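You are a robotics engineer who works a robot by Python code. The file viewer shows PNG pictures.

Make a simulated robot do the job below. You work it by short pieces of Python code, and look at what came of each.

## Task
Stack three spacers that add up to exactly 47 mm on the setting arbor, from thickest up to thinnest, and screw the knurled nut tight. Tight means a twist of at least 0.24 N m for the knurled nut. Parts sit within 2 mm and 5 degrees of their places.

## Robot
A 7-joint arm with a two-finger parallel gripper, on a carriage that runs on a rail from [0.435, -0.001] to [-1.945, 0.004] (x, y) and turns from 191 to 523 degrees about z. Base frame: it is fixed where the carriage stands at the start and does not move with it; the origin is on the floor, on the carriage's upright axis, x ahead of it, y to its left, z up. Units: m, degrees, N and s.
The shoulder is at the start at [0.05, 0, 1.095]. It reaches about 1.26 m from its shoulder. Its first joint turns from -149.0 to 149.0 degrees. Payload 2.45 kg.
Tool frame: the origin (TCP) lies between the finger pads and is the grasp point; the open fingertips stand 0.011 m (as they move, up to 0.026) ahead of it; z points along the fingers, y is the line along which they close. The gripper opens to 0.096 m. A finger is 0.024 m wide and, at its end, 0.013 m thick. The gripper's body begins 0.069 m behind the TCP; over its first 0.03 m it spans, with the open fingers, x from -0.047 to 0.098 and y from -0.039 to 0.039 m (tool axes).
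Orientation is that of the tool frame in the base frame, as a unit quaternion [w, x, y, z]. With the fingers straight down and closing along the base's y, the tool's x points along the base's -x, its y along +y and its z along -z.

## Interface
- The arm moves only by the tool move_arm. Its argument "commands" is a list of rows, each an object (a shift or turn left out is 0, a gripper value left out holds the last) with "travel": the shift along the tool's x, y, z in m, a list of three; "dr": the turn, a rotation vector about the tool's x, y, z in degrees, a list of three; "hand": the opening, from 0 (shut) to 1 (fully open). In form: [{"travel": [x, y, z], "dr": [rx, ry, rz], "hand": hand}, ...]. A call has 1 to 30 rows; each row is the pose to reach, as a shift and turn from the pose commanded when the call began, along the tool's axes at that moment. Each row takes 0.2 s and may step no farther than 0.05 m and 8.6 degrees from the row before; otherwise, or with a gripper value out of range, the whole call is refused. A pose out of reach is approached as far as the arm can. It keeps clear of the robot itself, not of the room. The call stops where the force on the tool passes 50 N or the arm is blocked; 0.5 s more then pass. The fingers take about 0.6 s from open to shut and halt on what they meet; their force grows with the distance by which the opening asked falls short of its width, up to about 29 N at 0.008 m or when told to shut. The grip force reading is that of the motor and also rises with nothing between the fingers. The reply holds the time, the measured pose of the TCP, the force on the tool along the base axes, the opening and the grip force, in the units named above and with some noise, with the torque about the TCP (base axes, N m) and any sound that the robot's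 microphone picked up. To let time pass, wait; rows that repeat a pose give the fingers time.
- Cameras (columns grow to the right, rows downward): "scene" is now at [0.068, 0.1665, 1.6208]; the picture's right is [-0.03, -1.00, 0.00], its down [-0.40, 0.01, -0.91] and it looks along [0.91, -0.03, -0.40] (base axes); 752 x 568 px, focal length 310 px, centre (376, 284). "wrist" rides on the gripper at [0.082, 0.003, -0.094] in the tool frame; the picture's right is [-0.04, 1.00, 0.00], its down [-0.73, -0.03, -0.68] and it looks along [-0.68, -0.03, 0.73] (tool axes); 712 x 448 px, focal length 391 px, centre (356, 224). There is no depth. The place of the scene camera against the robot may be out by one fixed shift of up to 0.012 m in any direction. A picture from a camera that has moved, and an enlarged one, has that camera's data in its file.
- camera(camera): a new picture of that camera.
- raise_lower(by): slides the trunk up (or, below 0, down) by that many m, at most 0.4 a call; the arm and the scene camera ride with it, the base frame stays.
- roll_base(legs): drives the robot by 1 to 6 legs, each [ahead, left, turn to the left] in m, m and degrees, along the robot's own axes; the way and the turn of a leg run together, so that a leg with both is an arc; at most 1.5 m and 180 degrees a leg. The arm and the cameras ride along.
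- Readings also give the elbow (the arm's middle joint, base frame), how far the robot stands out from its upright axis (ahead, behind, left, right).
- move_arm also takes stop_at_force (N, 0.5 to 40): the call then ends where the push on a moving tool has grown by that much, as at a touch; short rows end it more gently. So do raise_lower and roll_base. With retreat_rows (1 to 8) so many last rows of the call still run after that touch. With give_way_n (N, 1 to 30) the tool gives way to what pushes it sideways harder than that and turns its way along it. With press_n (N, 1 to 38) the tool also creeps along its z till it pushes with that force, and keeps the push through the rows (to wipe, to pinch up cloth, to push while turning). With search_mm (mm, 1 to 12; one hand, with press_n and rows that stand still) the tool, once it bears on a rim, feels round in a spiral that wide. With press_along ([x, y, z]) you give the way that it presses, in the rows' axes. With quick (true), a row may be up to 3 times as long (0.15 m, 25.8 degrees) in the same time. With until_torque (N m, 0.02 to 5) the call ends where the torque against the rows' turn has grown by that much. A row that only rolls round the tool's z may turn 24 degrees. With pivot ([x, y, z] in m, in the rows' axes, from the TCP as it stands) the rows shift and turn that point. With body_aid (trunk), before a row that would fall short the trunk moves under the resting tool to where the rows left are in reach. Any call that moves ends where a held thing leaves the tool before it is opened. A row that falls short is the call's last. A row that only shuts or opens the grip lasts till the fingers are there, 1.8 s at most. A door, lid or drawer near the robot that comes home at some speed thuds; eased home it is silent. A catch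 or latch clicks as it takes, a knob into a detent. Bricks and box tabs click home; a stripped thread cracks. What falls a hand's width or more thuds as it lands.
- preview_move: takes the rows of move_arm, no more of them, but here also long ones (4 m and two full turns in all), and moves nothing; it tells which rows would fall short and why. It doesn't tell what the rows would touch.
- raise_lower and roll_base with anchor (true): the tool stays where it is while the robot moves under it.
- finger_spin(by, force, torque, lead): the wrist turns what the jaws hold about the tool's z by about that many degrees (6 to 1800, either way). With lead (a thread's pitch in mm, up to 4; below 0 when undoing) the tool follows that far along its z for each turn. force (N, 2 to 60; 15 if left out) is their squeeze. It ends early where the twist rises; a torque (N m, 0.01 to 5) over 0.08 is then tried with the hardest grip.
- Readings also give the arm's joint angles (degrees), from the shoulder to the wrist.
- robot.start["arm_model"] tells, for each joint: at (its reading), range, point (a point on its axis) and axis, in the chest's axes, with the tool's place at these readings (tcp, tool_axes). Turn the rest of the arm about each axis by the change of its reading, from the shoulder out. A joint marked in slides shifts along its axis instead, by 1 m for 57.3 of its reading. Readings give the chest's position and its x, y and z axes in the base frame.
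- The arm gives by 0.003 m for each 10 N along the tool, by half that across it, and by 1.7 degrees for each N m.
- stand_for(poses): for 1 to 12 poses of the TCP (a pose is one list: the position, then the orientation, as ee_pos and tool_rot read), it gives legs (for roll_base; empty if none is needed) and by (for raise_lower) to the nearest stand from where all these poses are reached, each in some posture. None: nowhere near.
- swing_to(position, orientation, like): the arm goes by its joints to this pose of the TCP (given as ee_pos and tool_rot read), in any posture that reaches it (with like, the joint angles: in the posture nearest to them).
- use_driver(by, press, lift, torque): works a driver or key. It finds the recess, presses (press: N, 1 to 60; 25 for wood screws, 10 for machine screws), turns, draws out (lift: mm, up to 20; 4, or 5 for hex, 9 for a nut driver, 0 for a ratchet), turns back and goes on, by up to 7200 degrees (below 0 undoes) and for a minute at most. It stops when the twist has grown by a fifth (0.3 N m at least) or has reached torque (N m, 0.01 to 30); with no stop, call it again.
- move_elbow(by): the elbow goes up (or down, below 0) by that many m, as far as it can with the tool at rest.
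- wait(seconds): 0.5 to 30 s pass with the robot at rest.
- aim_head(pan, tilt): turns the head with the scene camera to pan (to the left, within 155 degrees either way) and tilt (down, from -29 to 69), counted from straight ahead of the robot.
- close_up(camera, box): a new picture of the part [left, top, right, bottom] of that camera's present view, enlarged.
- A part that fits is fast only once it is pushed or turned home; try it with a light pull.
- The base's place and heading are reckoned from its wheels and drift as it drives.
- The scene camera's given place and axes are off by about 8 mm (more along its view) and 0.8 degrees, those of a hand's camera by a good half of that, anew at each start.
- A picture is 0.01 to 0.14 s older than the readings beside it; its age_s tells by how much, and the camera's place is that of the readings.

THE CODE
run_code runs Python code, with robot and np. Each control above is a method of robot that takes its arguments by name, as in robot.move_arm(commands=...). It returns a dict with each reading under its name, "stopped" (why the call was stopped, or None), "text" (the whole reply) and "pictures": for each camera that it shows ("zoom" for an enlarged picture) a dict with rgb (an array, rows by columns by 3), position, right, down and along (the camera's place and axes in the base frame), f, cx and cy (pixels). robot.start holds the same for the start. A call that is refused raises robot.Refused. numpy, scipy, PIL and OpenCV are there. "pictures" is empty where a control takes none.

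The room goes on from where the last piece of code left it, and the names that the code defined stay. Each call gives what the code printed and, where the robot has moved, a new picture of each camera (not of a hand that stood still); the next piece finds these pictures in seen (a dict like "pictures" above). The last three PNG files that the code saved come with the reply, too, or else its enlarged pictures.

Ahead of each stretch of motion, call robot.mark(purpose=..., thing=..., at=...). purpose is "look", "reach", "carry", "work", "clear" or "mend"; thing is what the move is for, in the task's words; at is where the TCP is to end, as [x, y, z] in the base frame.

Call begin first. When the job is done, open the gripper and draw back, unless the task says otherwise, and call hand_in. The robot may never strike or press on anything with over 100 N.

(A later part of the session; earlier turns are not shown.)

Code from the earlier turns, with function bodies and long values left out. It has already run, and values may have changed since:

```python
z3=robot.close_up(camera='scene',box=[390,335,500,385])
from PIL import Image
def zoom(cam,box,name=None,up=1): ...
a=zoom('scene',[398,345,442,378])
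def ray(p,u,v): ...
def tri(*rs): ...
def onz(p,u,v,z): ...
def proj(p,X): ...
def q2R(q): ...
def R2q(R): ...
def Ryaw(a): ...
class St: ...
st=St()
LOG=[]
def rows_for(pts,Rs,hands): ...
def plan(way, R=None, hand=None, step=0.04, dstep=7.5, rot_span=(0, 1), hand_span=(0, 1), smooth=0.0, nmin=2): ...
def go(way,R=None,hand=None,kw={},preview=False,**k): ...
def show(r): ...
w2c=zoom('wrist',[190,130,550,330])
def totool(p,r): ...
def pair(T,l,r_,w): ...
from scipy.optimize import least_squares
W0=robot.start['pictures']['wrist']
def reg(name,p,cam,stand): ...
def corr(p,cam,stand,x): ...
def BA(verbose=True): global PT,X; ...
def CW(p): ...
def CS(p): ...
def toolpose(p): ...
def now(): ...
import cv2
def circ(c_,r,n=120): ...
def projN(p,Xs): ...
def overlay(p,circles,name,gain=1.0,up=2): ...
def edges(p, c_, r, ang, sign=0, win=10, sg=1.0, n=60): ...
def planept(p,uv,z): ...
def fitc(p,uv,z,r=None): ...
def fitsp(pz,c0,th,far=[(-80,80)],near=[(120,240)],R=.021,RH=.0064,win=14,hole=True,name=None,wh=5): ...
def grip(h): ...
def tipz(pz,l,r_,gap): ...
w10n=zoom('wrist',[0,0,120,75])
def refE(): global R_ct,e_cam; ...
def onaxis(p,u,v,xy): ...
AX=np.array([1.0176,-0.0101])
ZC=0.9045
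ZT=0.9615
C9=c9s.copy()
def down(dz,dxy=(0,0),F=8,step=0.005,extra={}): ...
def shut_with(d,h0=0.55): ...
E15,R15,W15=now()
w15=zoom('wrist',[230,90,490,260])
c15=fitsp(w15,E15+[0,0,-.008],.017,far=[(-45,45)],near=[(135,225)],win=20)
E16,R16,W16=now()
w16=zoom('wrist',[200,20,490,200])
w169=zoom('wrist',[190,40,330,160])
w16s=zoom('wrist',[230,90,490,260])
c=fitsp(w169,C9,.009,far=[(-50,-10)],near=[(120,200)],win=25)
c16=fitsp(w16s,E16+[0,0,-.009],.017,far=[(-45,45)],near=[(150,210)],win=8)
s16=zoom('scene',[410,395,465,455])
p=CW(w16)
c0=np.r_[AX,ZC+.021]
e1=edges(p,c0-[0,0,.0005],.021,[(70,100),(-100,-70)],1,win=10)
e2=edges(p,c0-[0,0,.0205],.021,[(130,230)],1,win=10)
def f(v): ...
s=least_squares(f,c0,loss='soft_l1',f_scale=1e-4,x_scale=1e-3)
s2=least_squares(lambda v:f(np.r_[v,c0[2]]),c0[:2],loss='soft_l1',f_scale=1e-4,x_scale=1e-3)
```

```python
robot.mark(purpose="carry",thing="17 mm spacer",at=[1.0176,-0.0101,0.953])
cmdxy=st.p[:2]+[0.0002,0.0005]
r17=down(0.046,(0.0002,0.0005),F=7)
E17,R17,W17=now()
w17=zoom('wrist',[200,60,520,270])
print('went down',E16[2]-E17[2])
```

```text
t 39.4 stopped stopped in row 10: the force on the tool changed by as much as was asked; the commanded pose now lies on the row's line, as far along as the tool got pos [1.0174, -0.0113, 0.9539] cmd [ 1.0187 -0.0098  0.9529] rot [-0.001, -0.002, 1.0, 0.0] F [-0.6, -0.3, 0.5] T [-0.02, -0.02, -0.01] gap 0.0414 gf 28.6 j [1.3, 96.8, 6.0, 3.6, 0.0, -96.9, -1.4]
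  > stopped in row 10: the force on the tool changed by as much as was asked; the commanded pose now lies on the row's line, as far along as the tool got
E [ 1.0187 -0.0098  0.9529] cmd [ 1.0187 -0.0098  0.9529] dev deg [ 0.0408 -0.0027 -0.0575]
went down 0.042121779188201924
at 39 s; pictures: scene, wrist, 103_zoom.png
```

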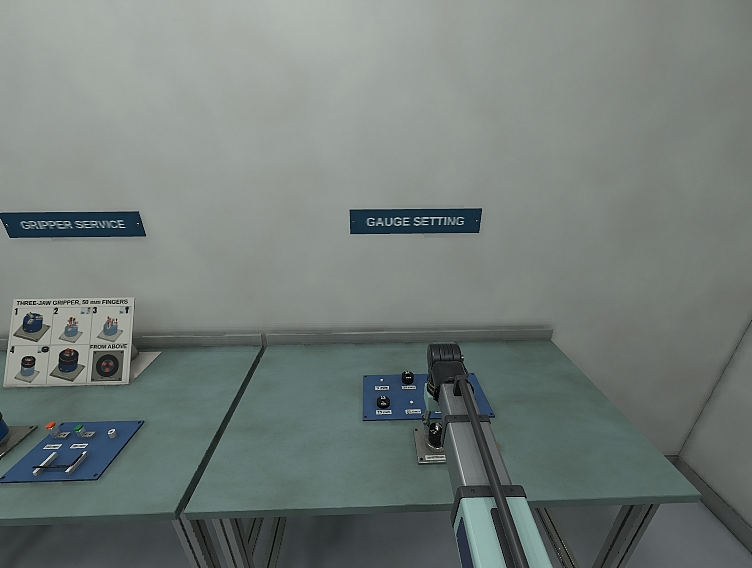

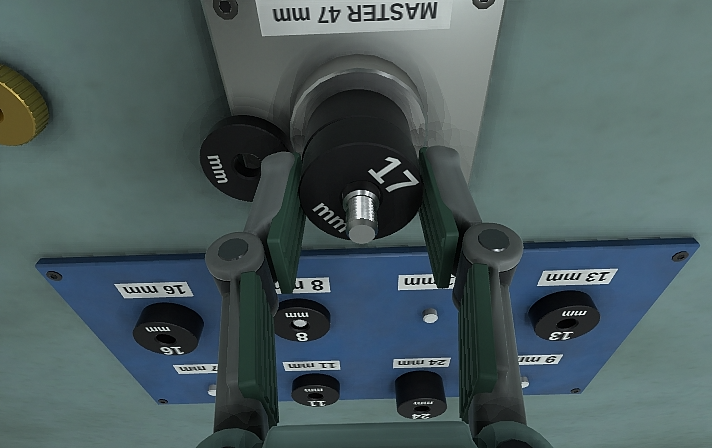

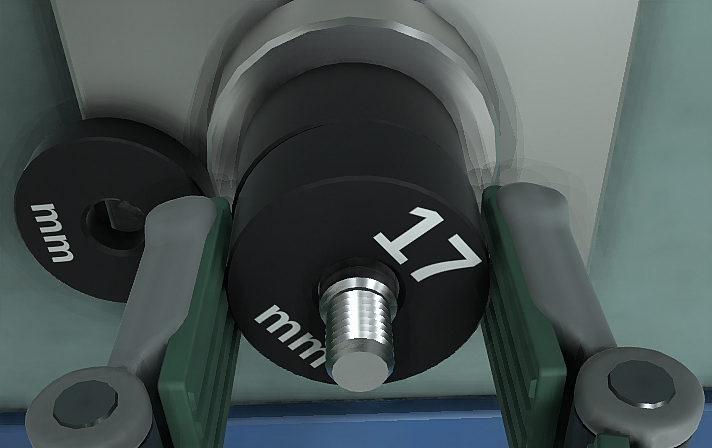

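```python
st.p=np.r_[cmdxy,0.9532]
robot.mark(purpose="clear",thing="17 mm spacer",at=[1.0176,-0.0101,0.953])
grip(0.62)
robot.mark(purpose="reach",thing="9 mm spacer",at=[1.0338,-0.0606,0.955])
way=[st.p+[0,0,0.055],[1.033,-0.0606,1.008],[1.033,-0.0606,0.955]]
go(way,R=Ryaw(90.2),smooth=0.022,rot_span=(0.1,0.9),dstep=8.3,preview=True)
r18=go(way,R=Ryaw(90.2),smooth=0.022,rot_span=(0.1,0.9),dstep=8.3)
E18,R18,W18=now()
w18=zoom('wrist',[230,50,490,220])
```

```text
t 40.2 stopped None pos [1.0174, -0.0113, 0.9539] cmd [ 1.0167 -0.0096  0.9532] rot [-0.001, -0.002, 1.0, 0.0] F [0.1, 0.0, -0.1] T [-0.03, 0.01, 0.01] gap 0.059 gf 0.0 j [1.3, 96.8, 6.0, 3.6, 0.0, -96.9, -1.4]
  > mean force: [0.14, 0.05, 0.2]
14 every row is in reach
t 43.5 stopped None pos [1.0354, -0.0636, 0.9542] cmd [ 1.033  -0.0606  0.955 ] rot [-0.002, 0.709, -0.705, -0.002] F [0.8, -0.6, -0.7] T [0.0, 0.01, -0.03] gap 0.059 gf 0.0 j [6.0, 96.8, 6.5, 4.3, 0.3, -96.8, -95.9]
E [ 1.0331 -0.0637  0.9543] cmd [ 1.033  -0.0606  0.955 ] dev deg [ 0.2701  0.0382 -0.0582]
at 43 s; pictures: scene, wrist, 109_zoom.png
```

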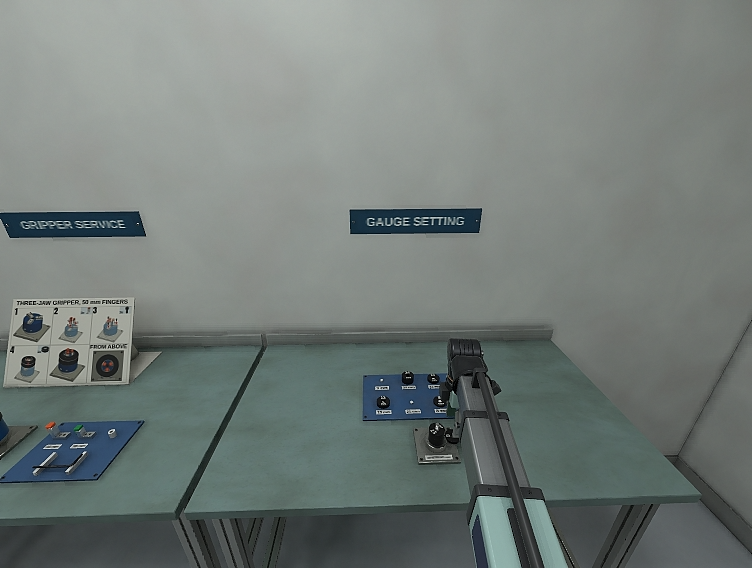

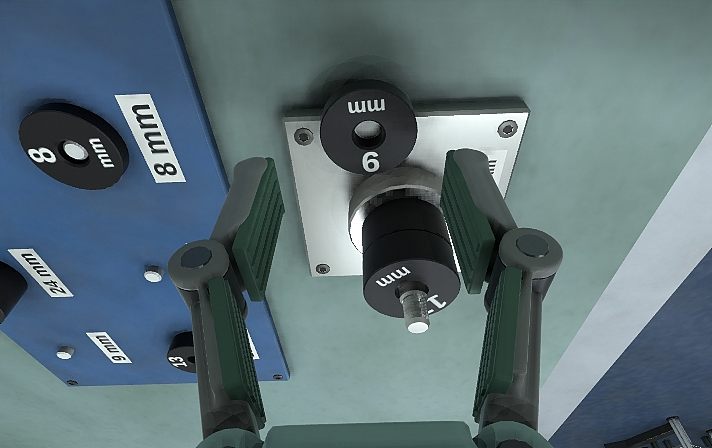

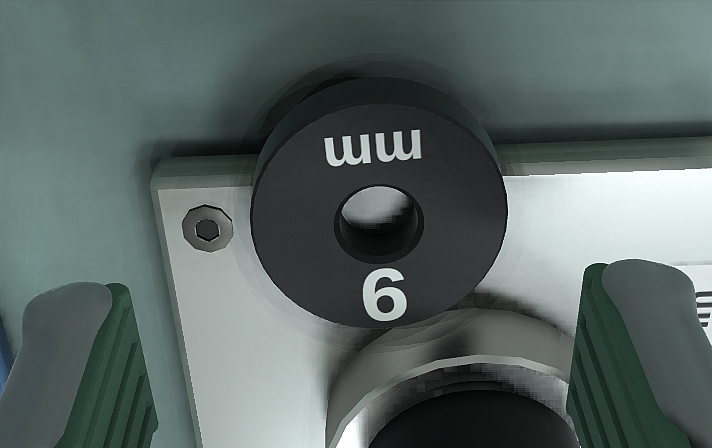

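```python
c18=fitsp(w18,[1.0325,-0.0625,0.8995],.009,far=[(-90,90)],near=[(130,230)],win=25,hole=False);
c18=fitsp(w18,c18,.009,far=[(-90,90)],near=[(130,230)],win=6,hole=False,name='o.png');print(c18-E18)
w18b=zoom('wrist',[330,190,490,345])
Image.fromarray(w18b['rgb']).save('b.png')
p=CW(w18);print('screw BR',onz(p,207,229,c18[2]-.009), PT['BR'])
```

```text
fit [ 1.0293 -0.06    0.8988] med 4.410420328288672e-05
fit [ 1.0293 -0.06    0.8988] med 4.1120920268217925e-05
[-0.0038  0.0037 -0.0555]
screw BR [ 1.0588 -0.0553  0.8898] [ 1.0635 -0.0563  0.8907]
at 43 s; pictures: o.png, b.png
```

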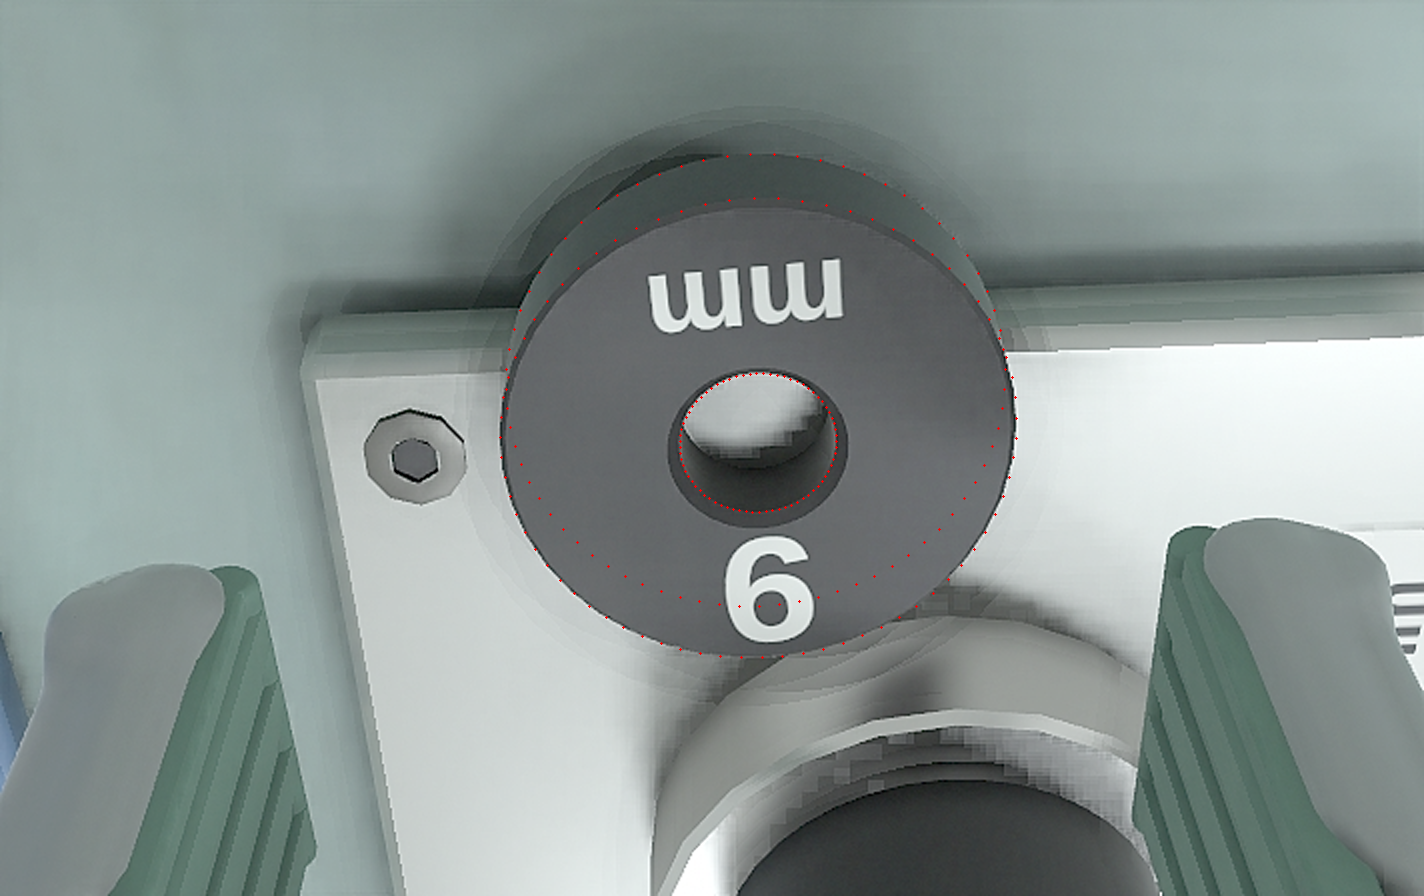

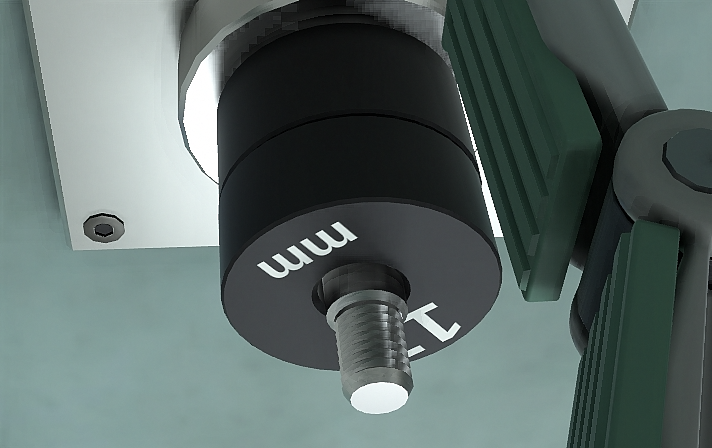

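```python
tip90=onz(CW(w18b),380,397.5,ZT-0.0007);print('tip in this yaw',tip90, 'from 9:',tip90-c18, 'before',np.r_[AX,ZT]-C9)
robot.mark(purpose="reach",thing="9 mm spacer",at=[1.033,-0.060,0.9155])
d=np.array([-0.0036,0.0028,-0.0388])
r19=go([st.p+d*[1,1,.5],st.p+d],smooth=0.015,step=0.009)
E19,R19,W19=now()
w19=zoom('wrist',[230,90,490,260])
c19=fitsp(w19,E19+[0,0,-.0165],.009,far=[(-90,-30),(30,90)],near=[(130,230)],win=25,hole=False,name='o.png');print(c19-E19)
```

```text
tip in this yaw [ 1.0121 -0.0079  0.9608] from 9: [-0.0172  0.0521  0.062 ] before [-0.0165  0.0508  0.0624]
t 45.0 stopped None pos [1.0304, -0.0596, 0.9165] cmd [ 1.0294 -0.0578  0.9162] rot [-0.001, 0.707, -0.707, -0.001] F [0.7, -0.1, 0.0] T [0.0, -0.01, -0.01] gap 0.059 gf 0.0 j [5.7, 93.5, 6.2, 4.1, 0.2, -93.5, -95.5]
E [ 1.0287 -0.0574  0.9172] cmd [ 1.0294 -0.0578  0.9162] dev deg [ 0.3567  0.1158 -0.1306]
fit [ 1.0289 -0.0574  0.8996] med 4.7545258552009195e-05
[ 0.0002 -0.0001 -0.0176]
at 45 s; pictures: scene, wrist, o.png
```

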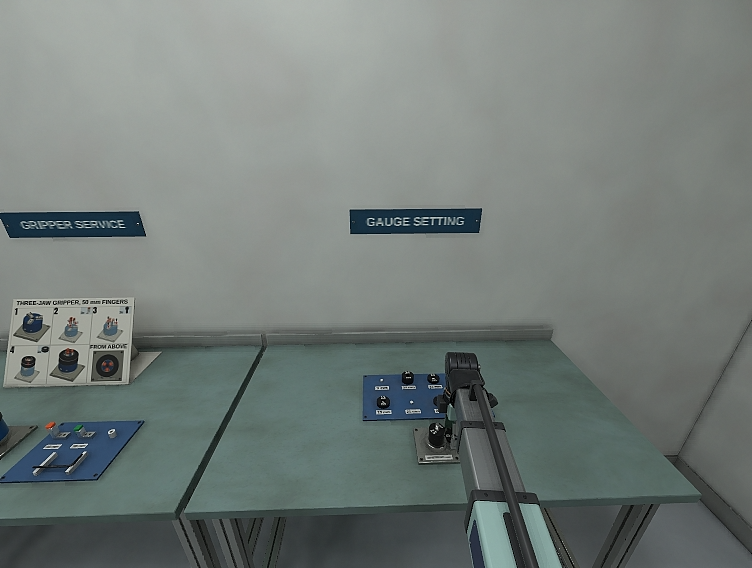

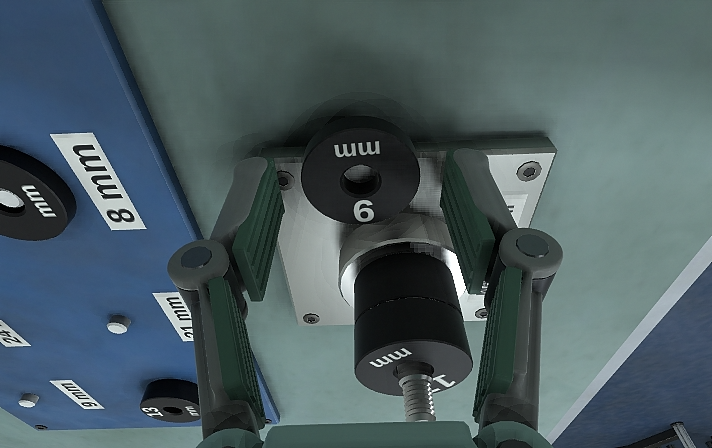

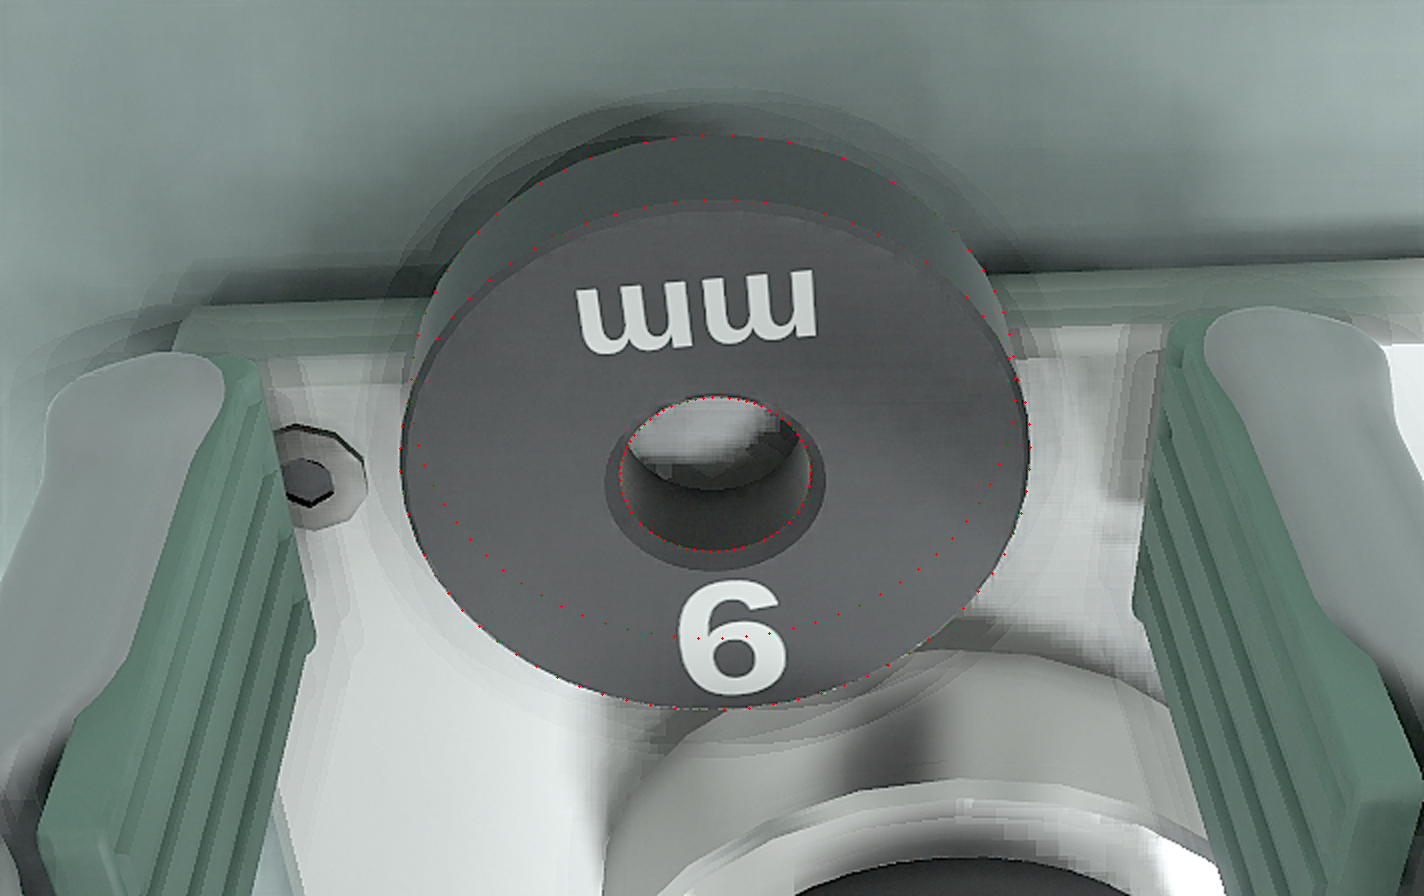

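```python
r20=shut_with([0,0,-0.0014])
E20,R20,W20=now()
w20=zoom('wrist',[230,90,490,260])
c20=fitsp(w20,E20+[0,0,-.016],.009,far=[(-55,-25),(25,55)],near=[(140,220)],win=15,hole=True,name='o.png');print(c20-E20)
```

```text
t 46.2 stopped None pos [1.0307, -0.0595, 0.9165] cmd [ 1.0294 -0.0578  0.9148] rot [-0.001, 0.707, -0.707, -0.001] F [0.4, 0.6, 3.4] T [-0.02, 0.0, -0.01] gap 0.042 gf 28.6 j [5.7, 93.3, 6.2, 4.1, 0.2, -93.4, -95.5]
  > mean force: [0.01, -0.15, 2.09]
E [ 1.0285 -0.058   0.9151] cmd [ 1.0294 -0.0578  0.9148] dev deg [ 0.2586 -0.0394 -0.1177]
fit [ 1.0289 -0.0583  0.8987] med 0.00014595231206503655
[ 0.0004 -0.0003 -0.0164]
at 46 s; pictures: scene, wrist, o.png
```

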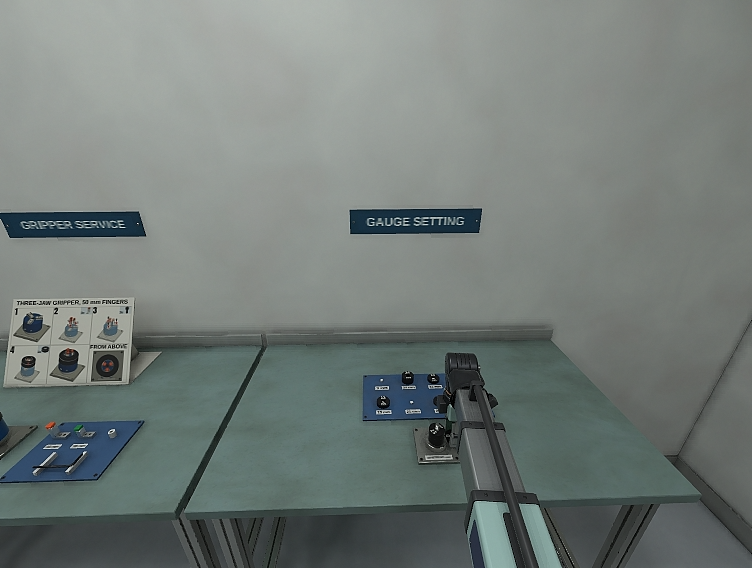

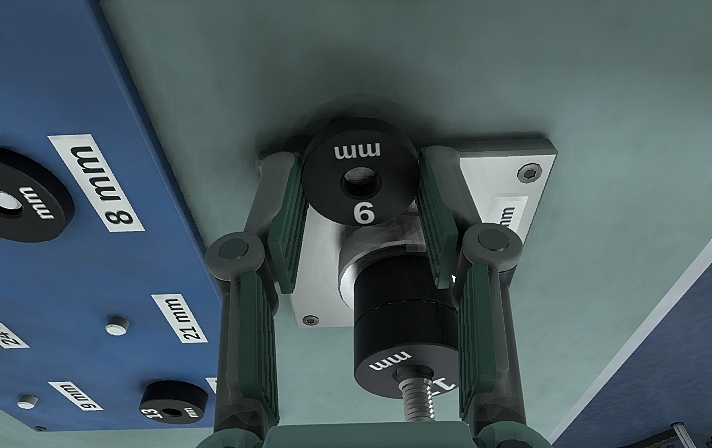

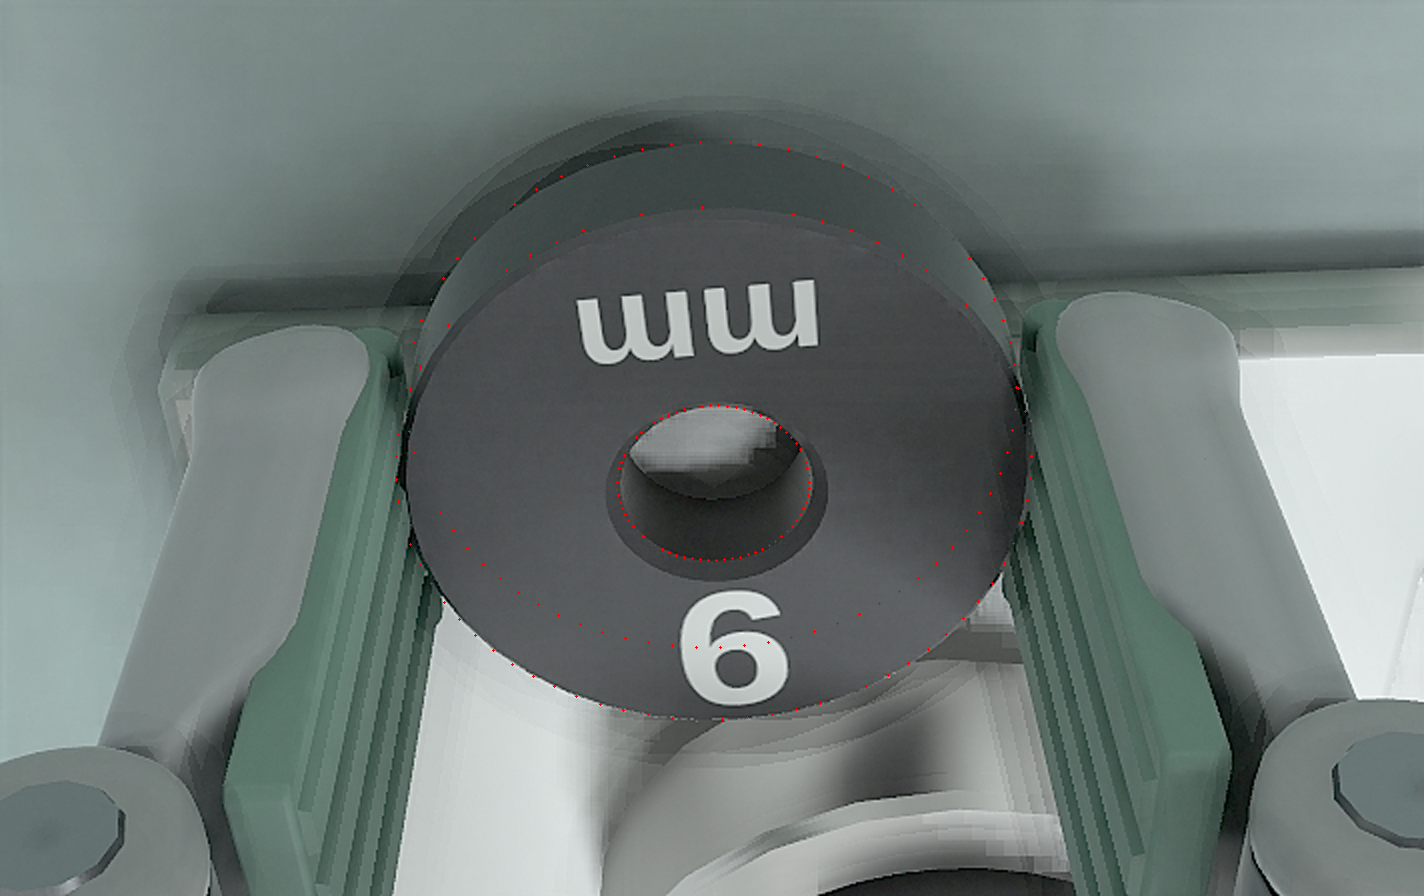

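```python
robot.mark(purpose="carry",thing="9 mm spacer",at=[1.0176,-0.0101,0.994])
xy=st.p[:2]+[-0.0170,0.0505]
r21=go([st.p+[0,-0.002,0.092],np.r_[xy,1.007],np.r_[xy,0.9945]],smooth=0.02,step=0.014)
E21,R21,W21=now()
w21=zoom('wrist',[215,20,505,200])
w21s=zoom('wrist',[230,90,490,260])
c21=fitsp(w21s,E21+[0,0,-.016],.009,far=[(-55,55)],near=[(140,220)],win=8,hole=True,name='o.png');print(c21-E21)
s21=zoom('scene',[410,395,465,455])
Image.fromarray(w21['rgb']).save('b.png');Image.fromarray(s21['rgb']).save('c.png')
```

```text
t 49.6 stopped None pos [1.0134, -0.0079, 0.9948] cmd [ 1.0124 -0.0073  0.9945] rot [-0.002, 0.707, -0.707, -0.002] F [0.1, 0.3, -0.3] T [0.01, 0.01, -0.01] gap 0.042 gf 29.0 j [1.1, 100.7, 5.9, 3.8, 0.3, -100.7, -90.9]
E [ 1.0128 -0.0082  0.9953] cmd [ 1.0124 -0.0073  0.9945] dev deg [ 0.244  -0.0664 -0.2026]
fit [ 1.013  -0.0093  0.9799] med 0.00021847908041768222
[ 0.0002 -0.0011 -0.0155]
at 50 s; pictures: scene, wrist, o.png, b.png, c.png
```

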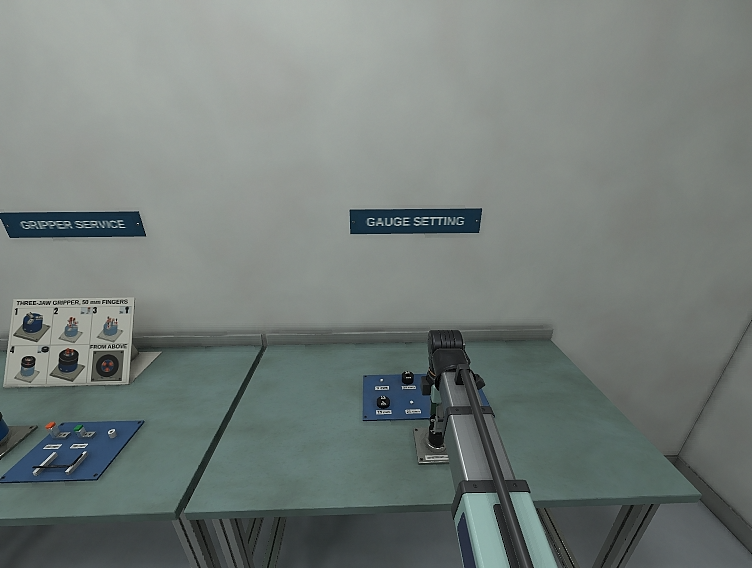

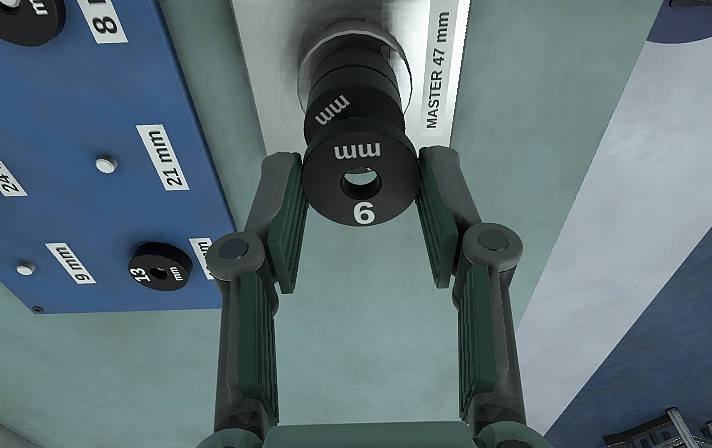

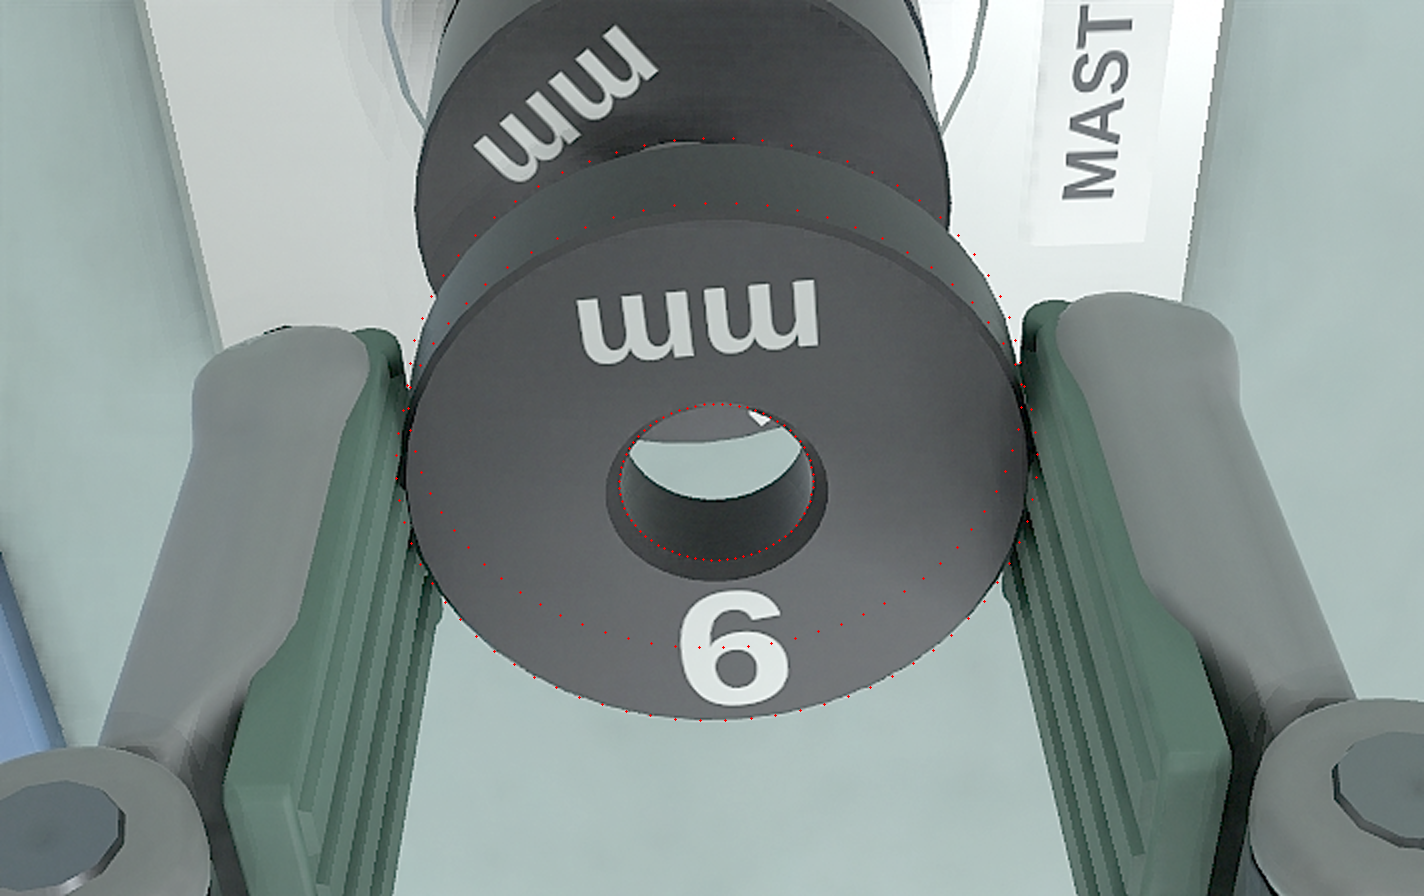

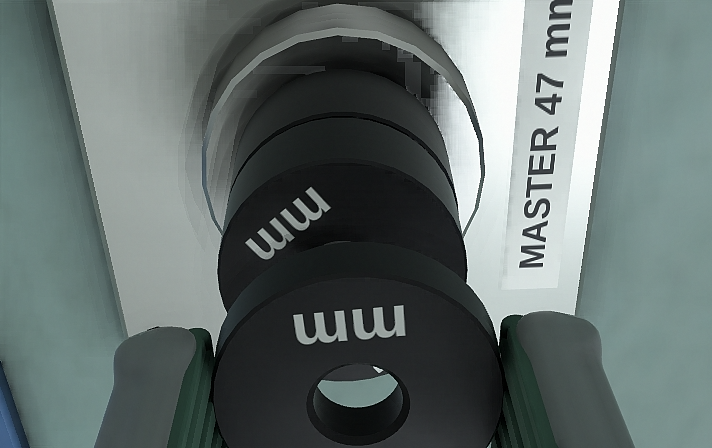

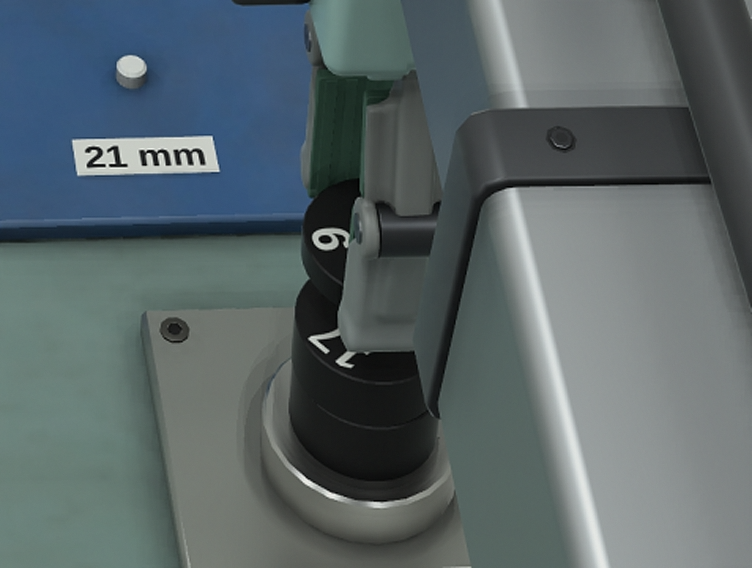

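```python
def fitstack(pz,c0,th,side=[(75,100),(-100,-75)],name='o.png',win=14):
    p=CW(pz);c0=np.array(c0,float)
    for w in (win,4):
        e1=edges(p,c0-[0,0,.0005],.021,side,1,win=w)
        e2=edges(p,c0-[0,0,th-.0005],.021,[(125,235)],1,win=w)
        f=lambda v: np.r_[np.linalg.norm(planept(p,e1,v[2]-.0005)[:,:2]-v[:2],axis=1)-.021,np.linalg.norm(planept(p,e2,v[2]-th+.0005)[:,:2]-v[:2],axis=1)-.021]
        s=least_squares(f,c0,loss='soft_l1',f_scale=1e-4,x_scale=1e-3);c0=s.x
    print('stack',c0,np.median(abs(s.fun)))
    overlay(p,[(c0-[0,0,.0005],.021),(c0-[0,0,th-.0005],.021),(c0-[0,0,th-.021],.021),(c0-[0,0,th],.028)],name,1.5)
    return c0
k21=fitstack(w21,[1.0125,-0.008,0.9435],.038)
print('hole - stack',E21+[0.0002,0,-0.017]-k21)
```

```text
stack [ 1.0149 -0.0095  0.9439] 0.00018961994386930588
hole - stack [-0.0019  0.0013  0.0345]
at 50 s; pictures: o.png
```

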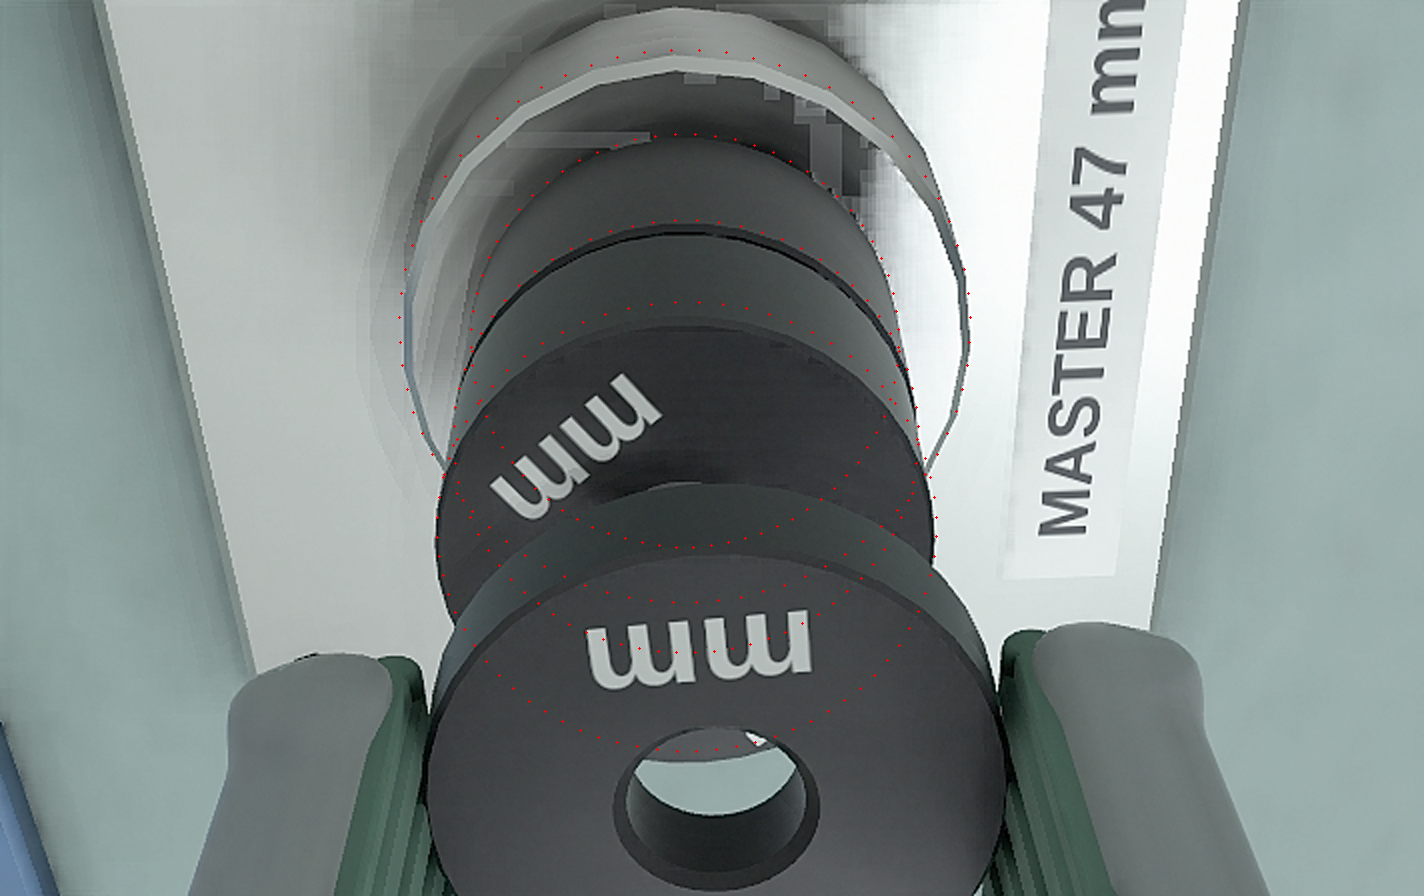

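```python
robot.mark(purpose="carry",thing="9 mm spacer",at=[1.0176,-0.0101,0.969])
cmdxy=st.p[:2]+[0.0016,-0.0004]
r22=down(0.030,(0.0016,-0.0004),F=6,step=0.003)
E22,R22,W22=now()
w22=zoom('wrist',[215,50,505,250])
print('went down',E21[2]-E22[2])
```

```text
t 52.3 stopped stopped in row 10: the force on the tool changed by as much as was asked; the commanded pose now lies on the row's line, as far along as the tool got pos [1.0158, -0.0095, 0.9694] cmd [ 1.012  -0.0077  0.9696] rot [-0.001, 0.707, -0.707, -0.001] F [0.0, 0.3, 1.0] T [0.0, 0.0, 0.01] gap 0.042 gf 28.5 j [1.1, 98.4, 5.8, 3.7, 0.3, -98.4, -90.9]
  > stopped in row 10: the force on the tool changed by as much as was asked; the commanded pose now lies on the row's line, as far along as the tool got
E [ 1.012  -0.0077  0.9696] cmd [ 1.012  -0.0077  0.9696] dev deg [ 0.248   0.0475 -0.1626]
went down 0.02569665959453815
at 52 s; pictures: scene, wrist, 129_zoom.png
```

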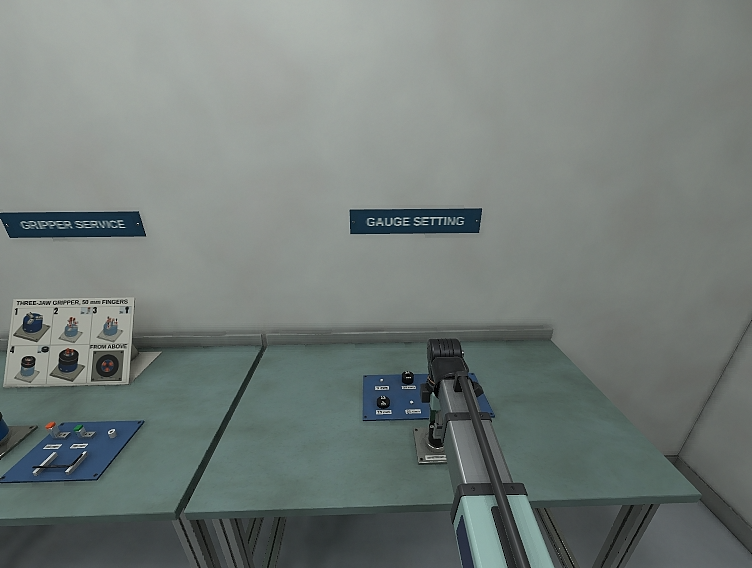

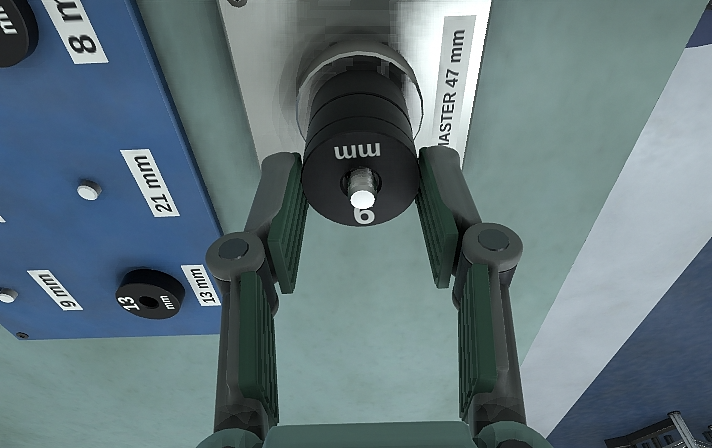

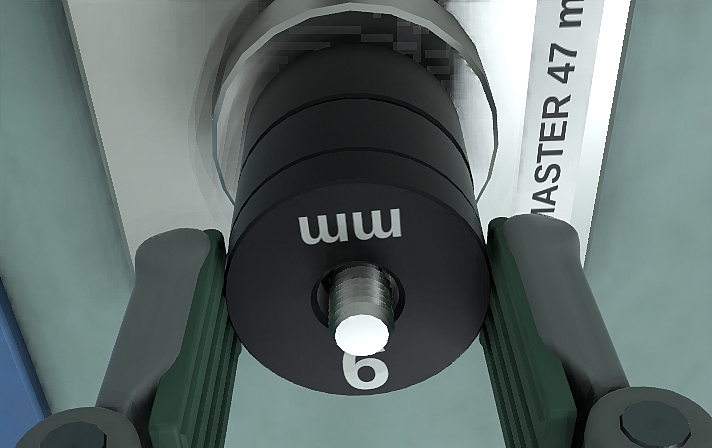

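```python
def rect(pz,gap,side):
    p=CW(pz);E,R=toolpose(pz)
    xs=np.arange(-.02,.02,.0001);zs=np.arange(-.035,.03,.0001)
    XX,ZZ=np.meshgrid(xs,zs)
    P=E+(R@np.array([-XX.ravel(),np.full(XX.size,side*gap/2),ZZ.ravel()])).T
    uv=(projN(p,P)-.5).astype(np.float32)
    im=cv2.remap(p['rgb'],uv[:,0].reshape(XX.shape),uv[:,1].reshape(XX.shape),cv2.INTER_CUBIC)
    im=np.clip(im*2.0,0,255).astype(np.uint8)
    for x in (80,200,320): im[::6,x]=(255,0,0)
    return im
Image.fromarray(np.hstack([rect(w2c,.0667,-1),rect(w2c,.0667,1),rect(W0,.0959,-1),rect(W0,.0959,1)])).save('a.png')
p=CW(w10n);n0=PT['nut']
overlay(p,[(n0,.0175),(n0,.0062),(n0-[0,0,.001],.0182),(n0-[0,0,.011],.0182)],'b.png',1.3)
p=corr(a,'s',0,X)
pz=corr(z3['pictures']['zoom'],'s',0,X)
im=Image.fromarray(pz['rgb']).crop((400,270,510,360)).resize((880,720),Image.LANCZOS);im.save('c.png')
```

```text
at 52 s; pictures: a.png, b.png, c.png
```

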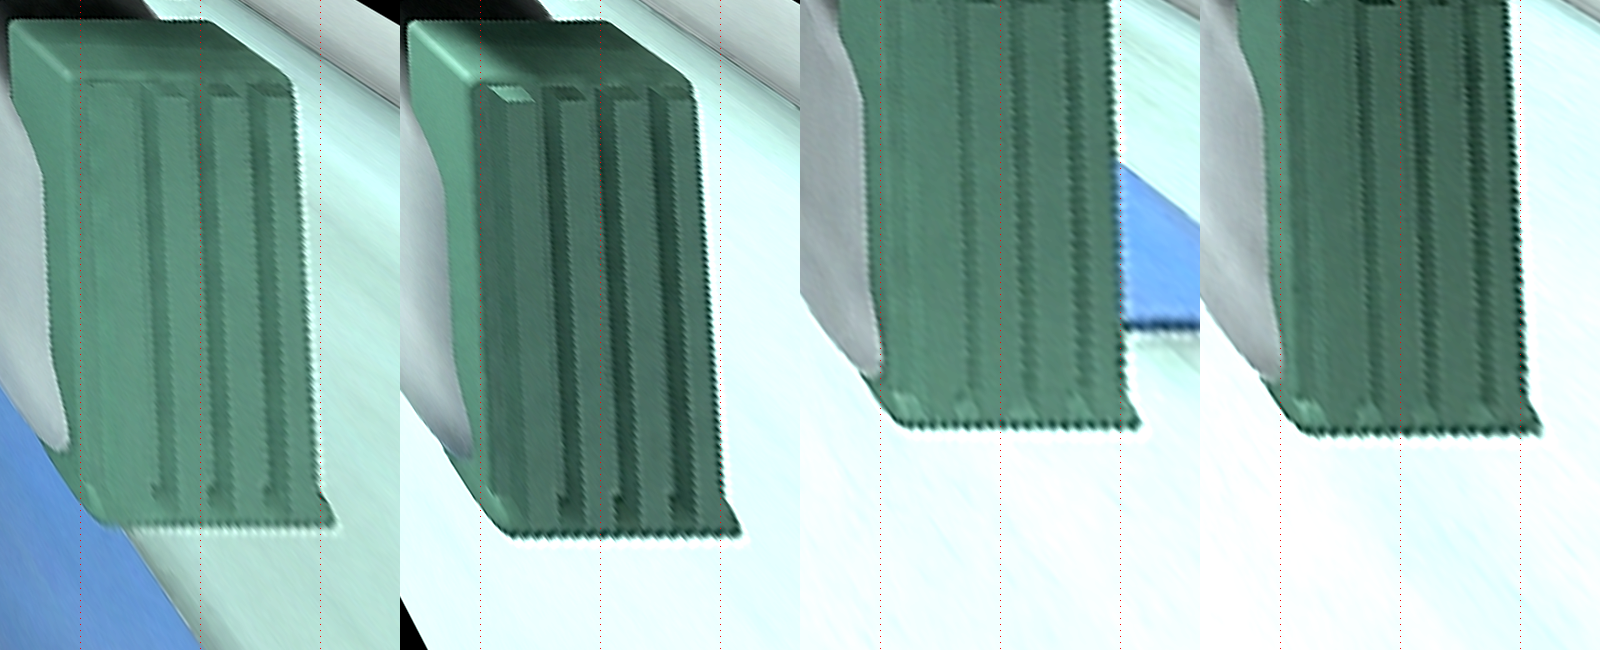

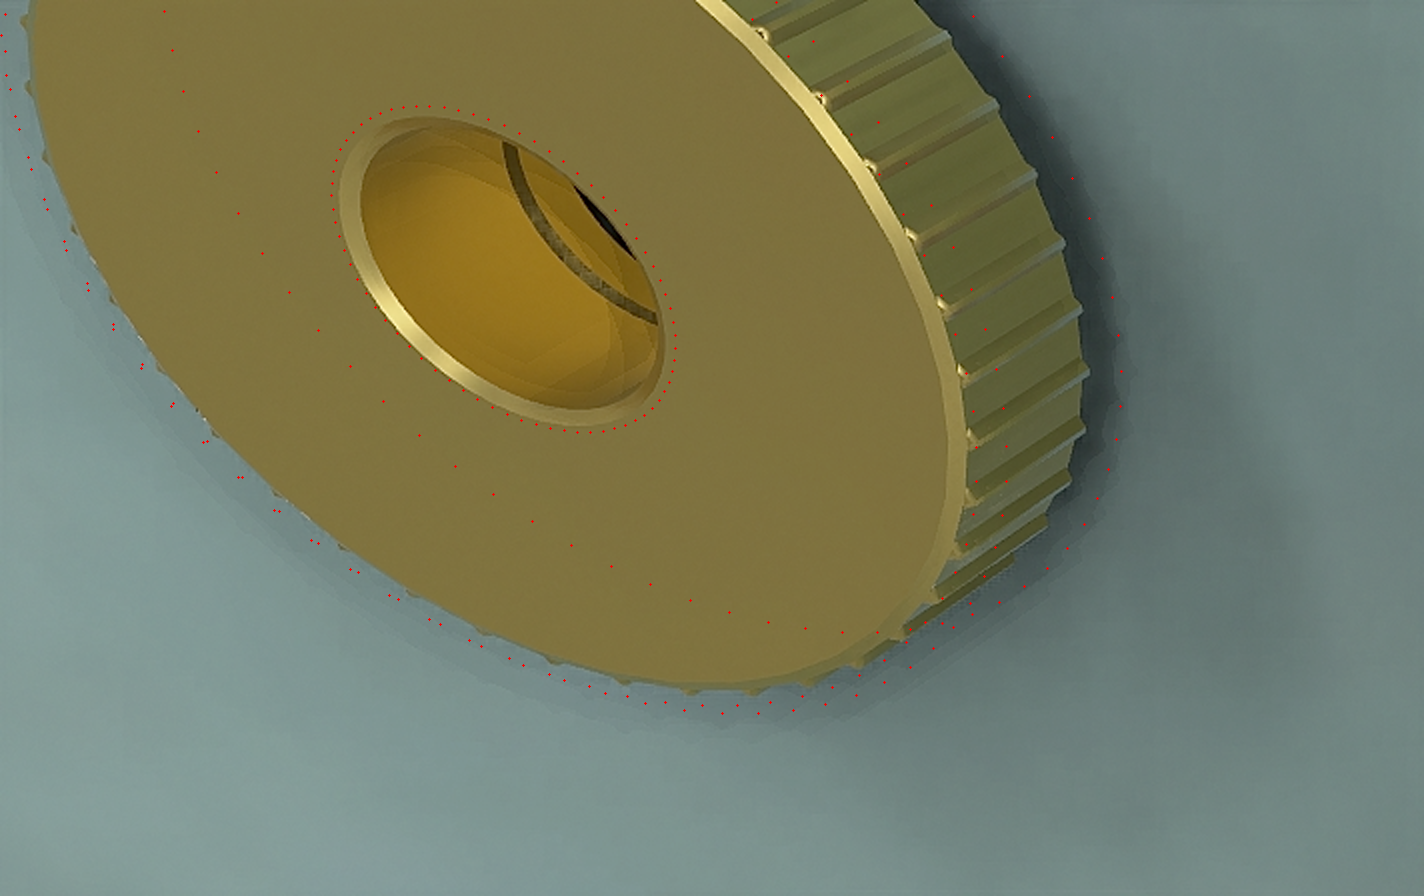

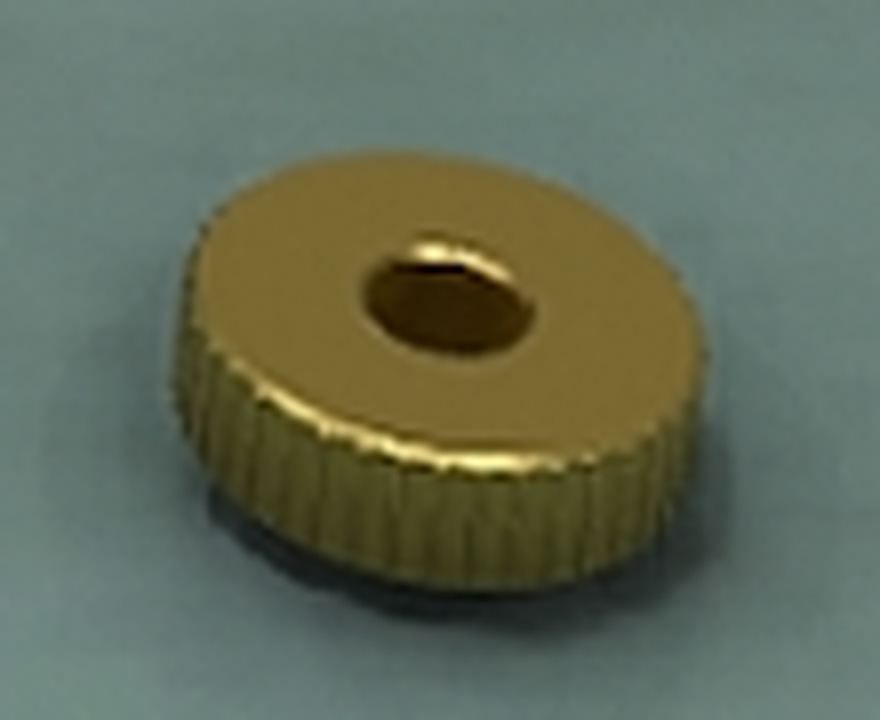

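```python
st.p=np.r_[cmdxy,0.969]
robot.mark(purpose="clear",thing="9 mm spacer",at=[1.0176,-0.0101,0.969])
grip(0.55)
robot.mark(purpose="reach",thing="knurled nut",at=[1.002,-0.163,0.948])
r23=go([st.p+[0,0,0.04],[0.9995,-0.162,1.0],[0.9995,-0.162,0.948]],smooth=0.035,step=0.03)
E23,R23,W23=now()
w23=zoom('wrist',[260,70,460,200])
```

```text
t 53.0 stopped None pos [1.0158, -0.0095, 0.9693] cmd [ 1.014  -0.0077  0.969 ] rot [-0.001, 0.707, -0.707, -0.001] F [1.2, -0.2, -0.1] T [-0.01, 0.01, -0.03] gap 0.0526 gf 0.2 j [1.1, 98.4, 5.8, 3.7, 0.2, -98.4, -90.9]
  > mean force: [0.19, -0.13, 0.22]
t 55.5 stopped None pos [1.0025, -0.1634, 0.9491] cmd [ 0.9995 -0.162   0.948 ] rot [-0.002, 0.707, -0.707, -0.002] F [0.2, 0.1, -0.5] T [0.03, -0.02, 0.02] gap 0.0526 gf 0.0 j [15.4, 96.4, 5.9, 4.0, 0.2, -96.5, -105.3]
E [ 1.0008 -0.1628  0.9499] cmd [ 0.9995 -0.162   0.948 ] dev deg [ 0.2619 -0.0863 -0.1001]
at 55 s; pictures: scene, wrist, 134_zoom.png
```

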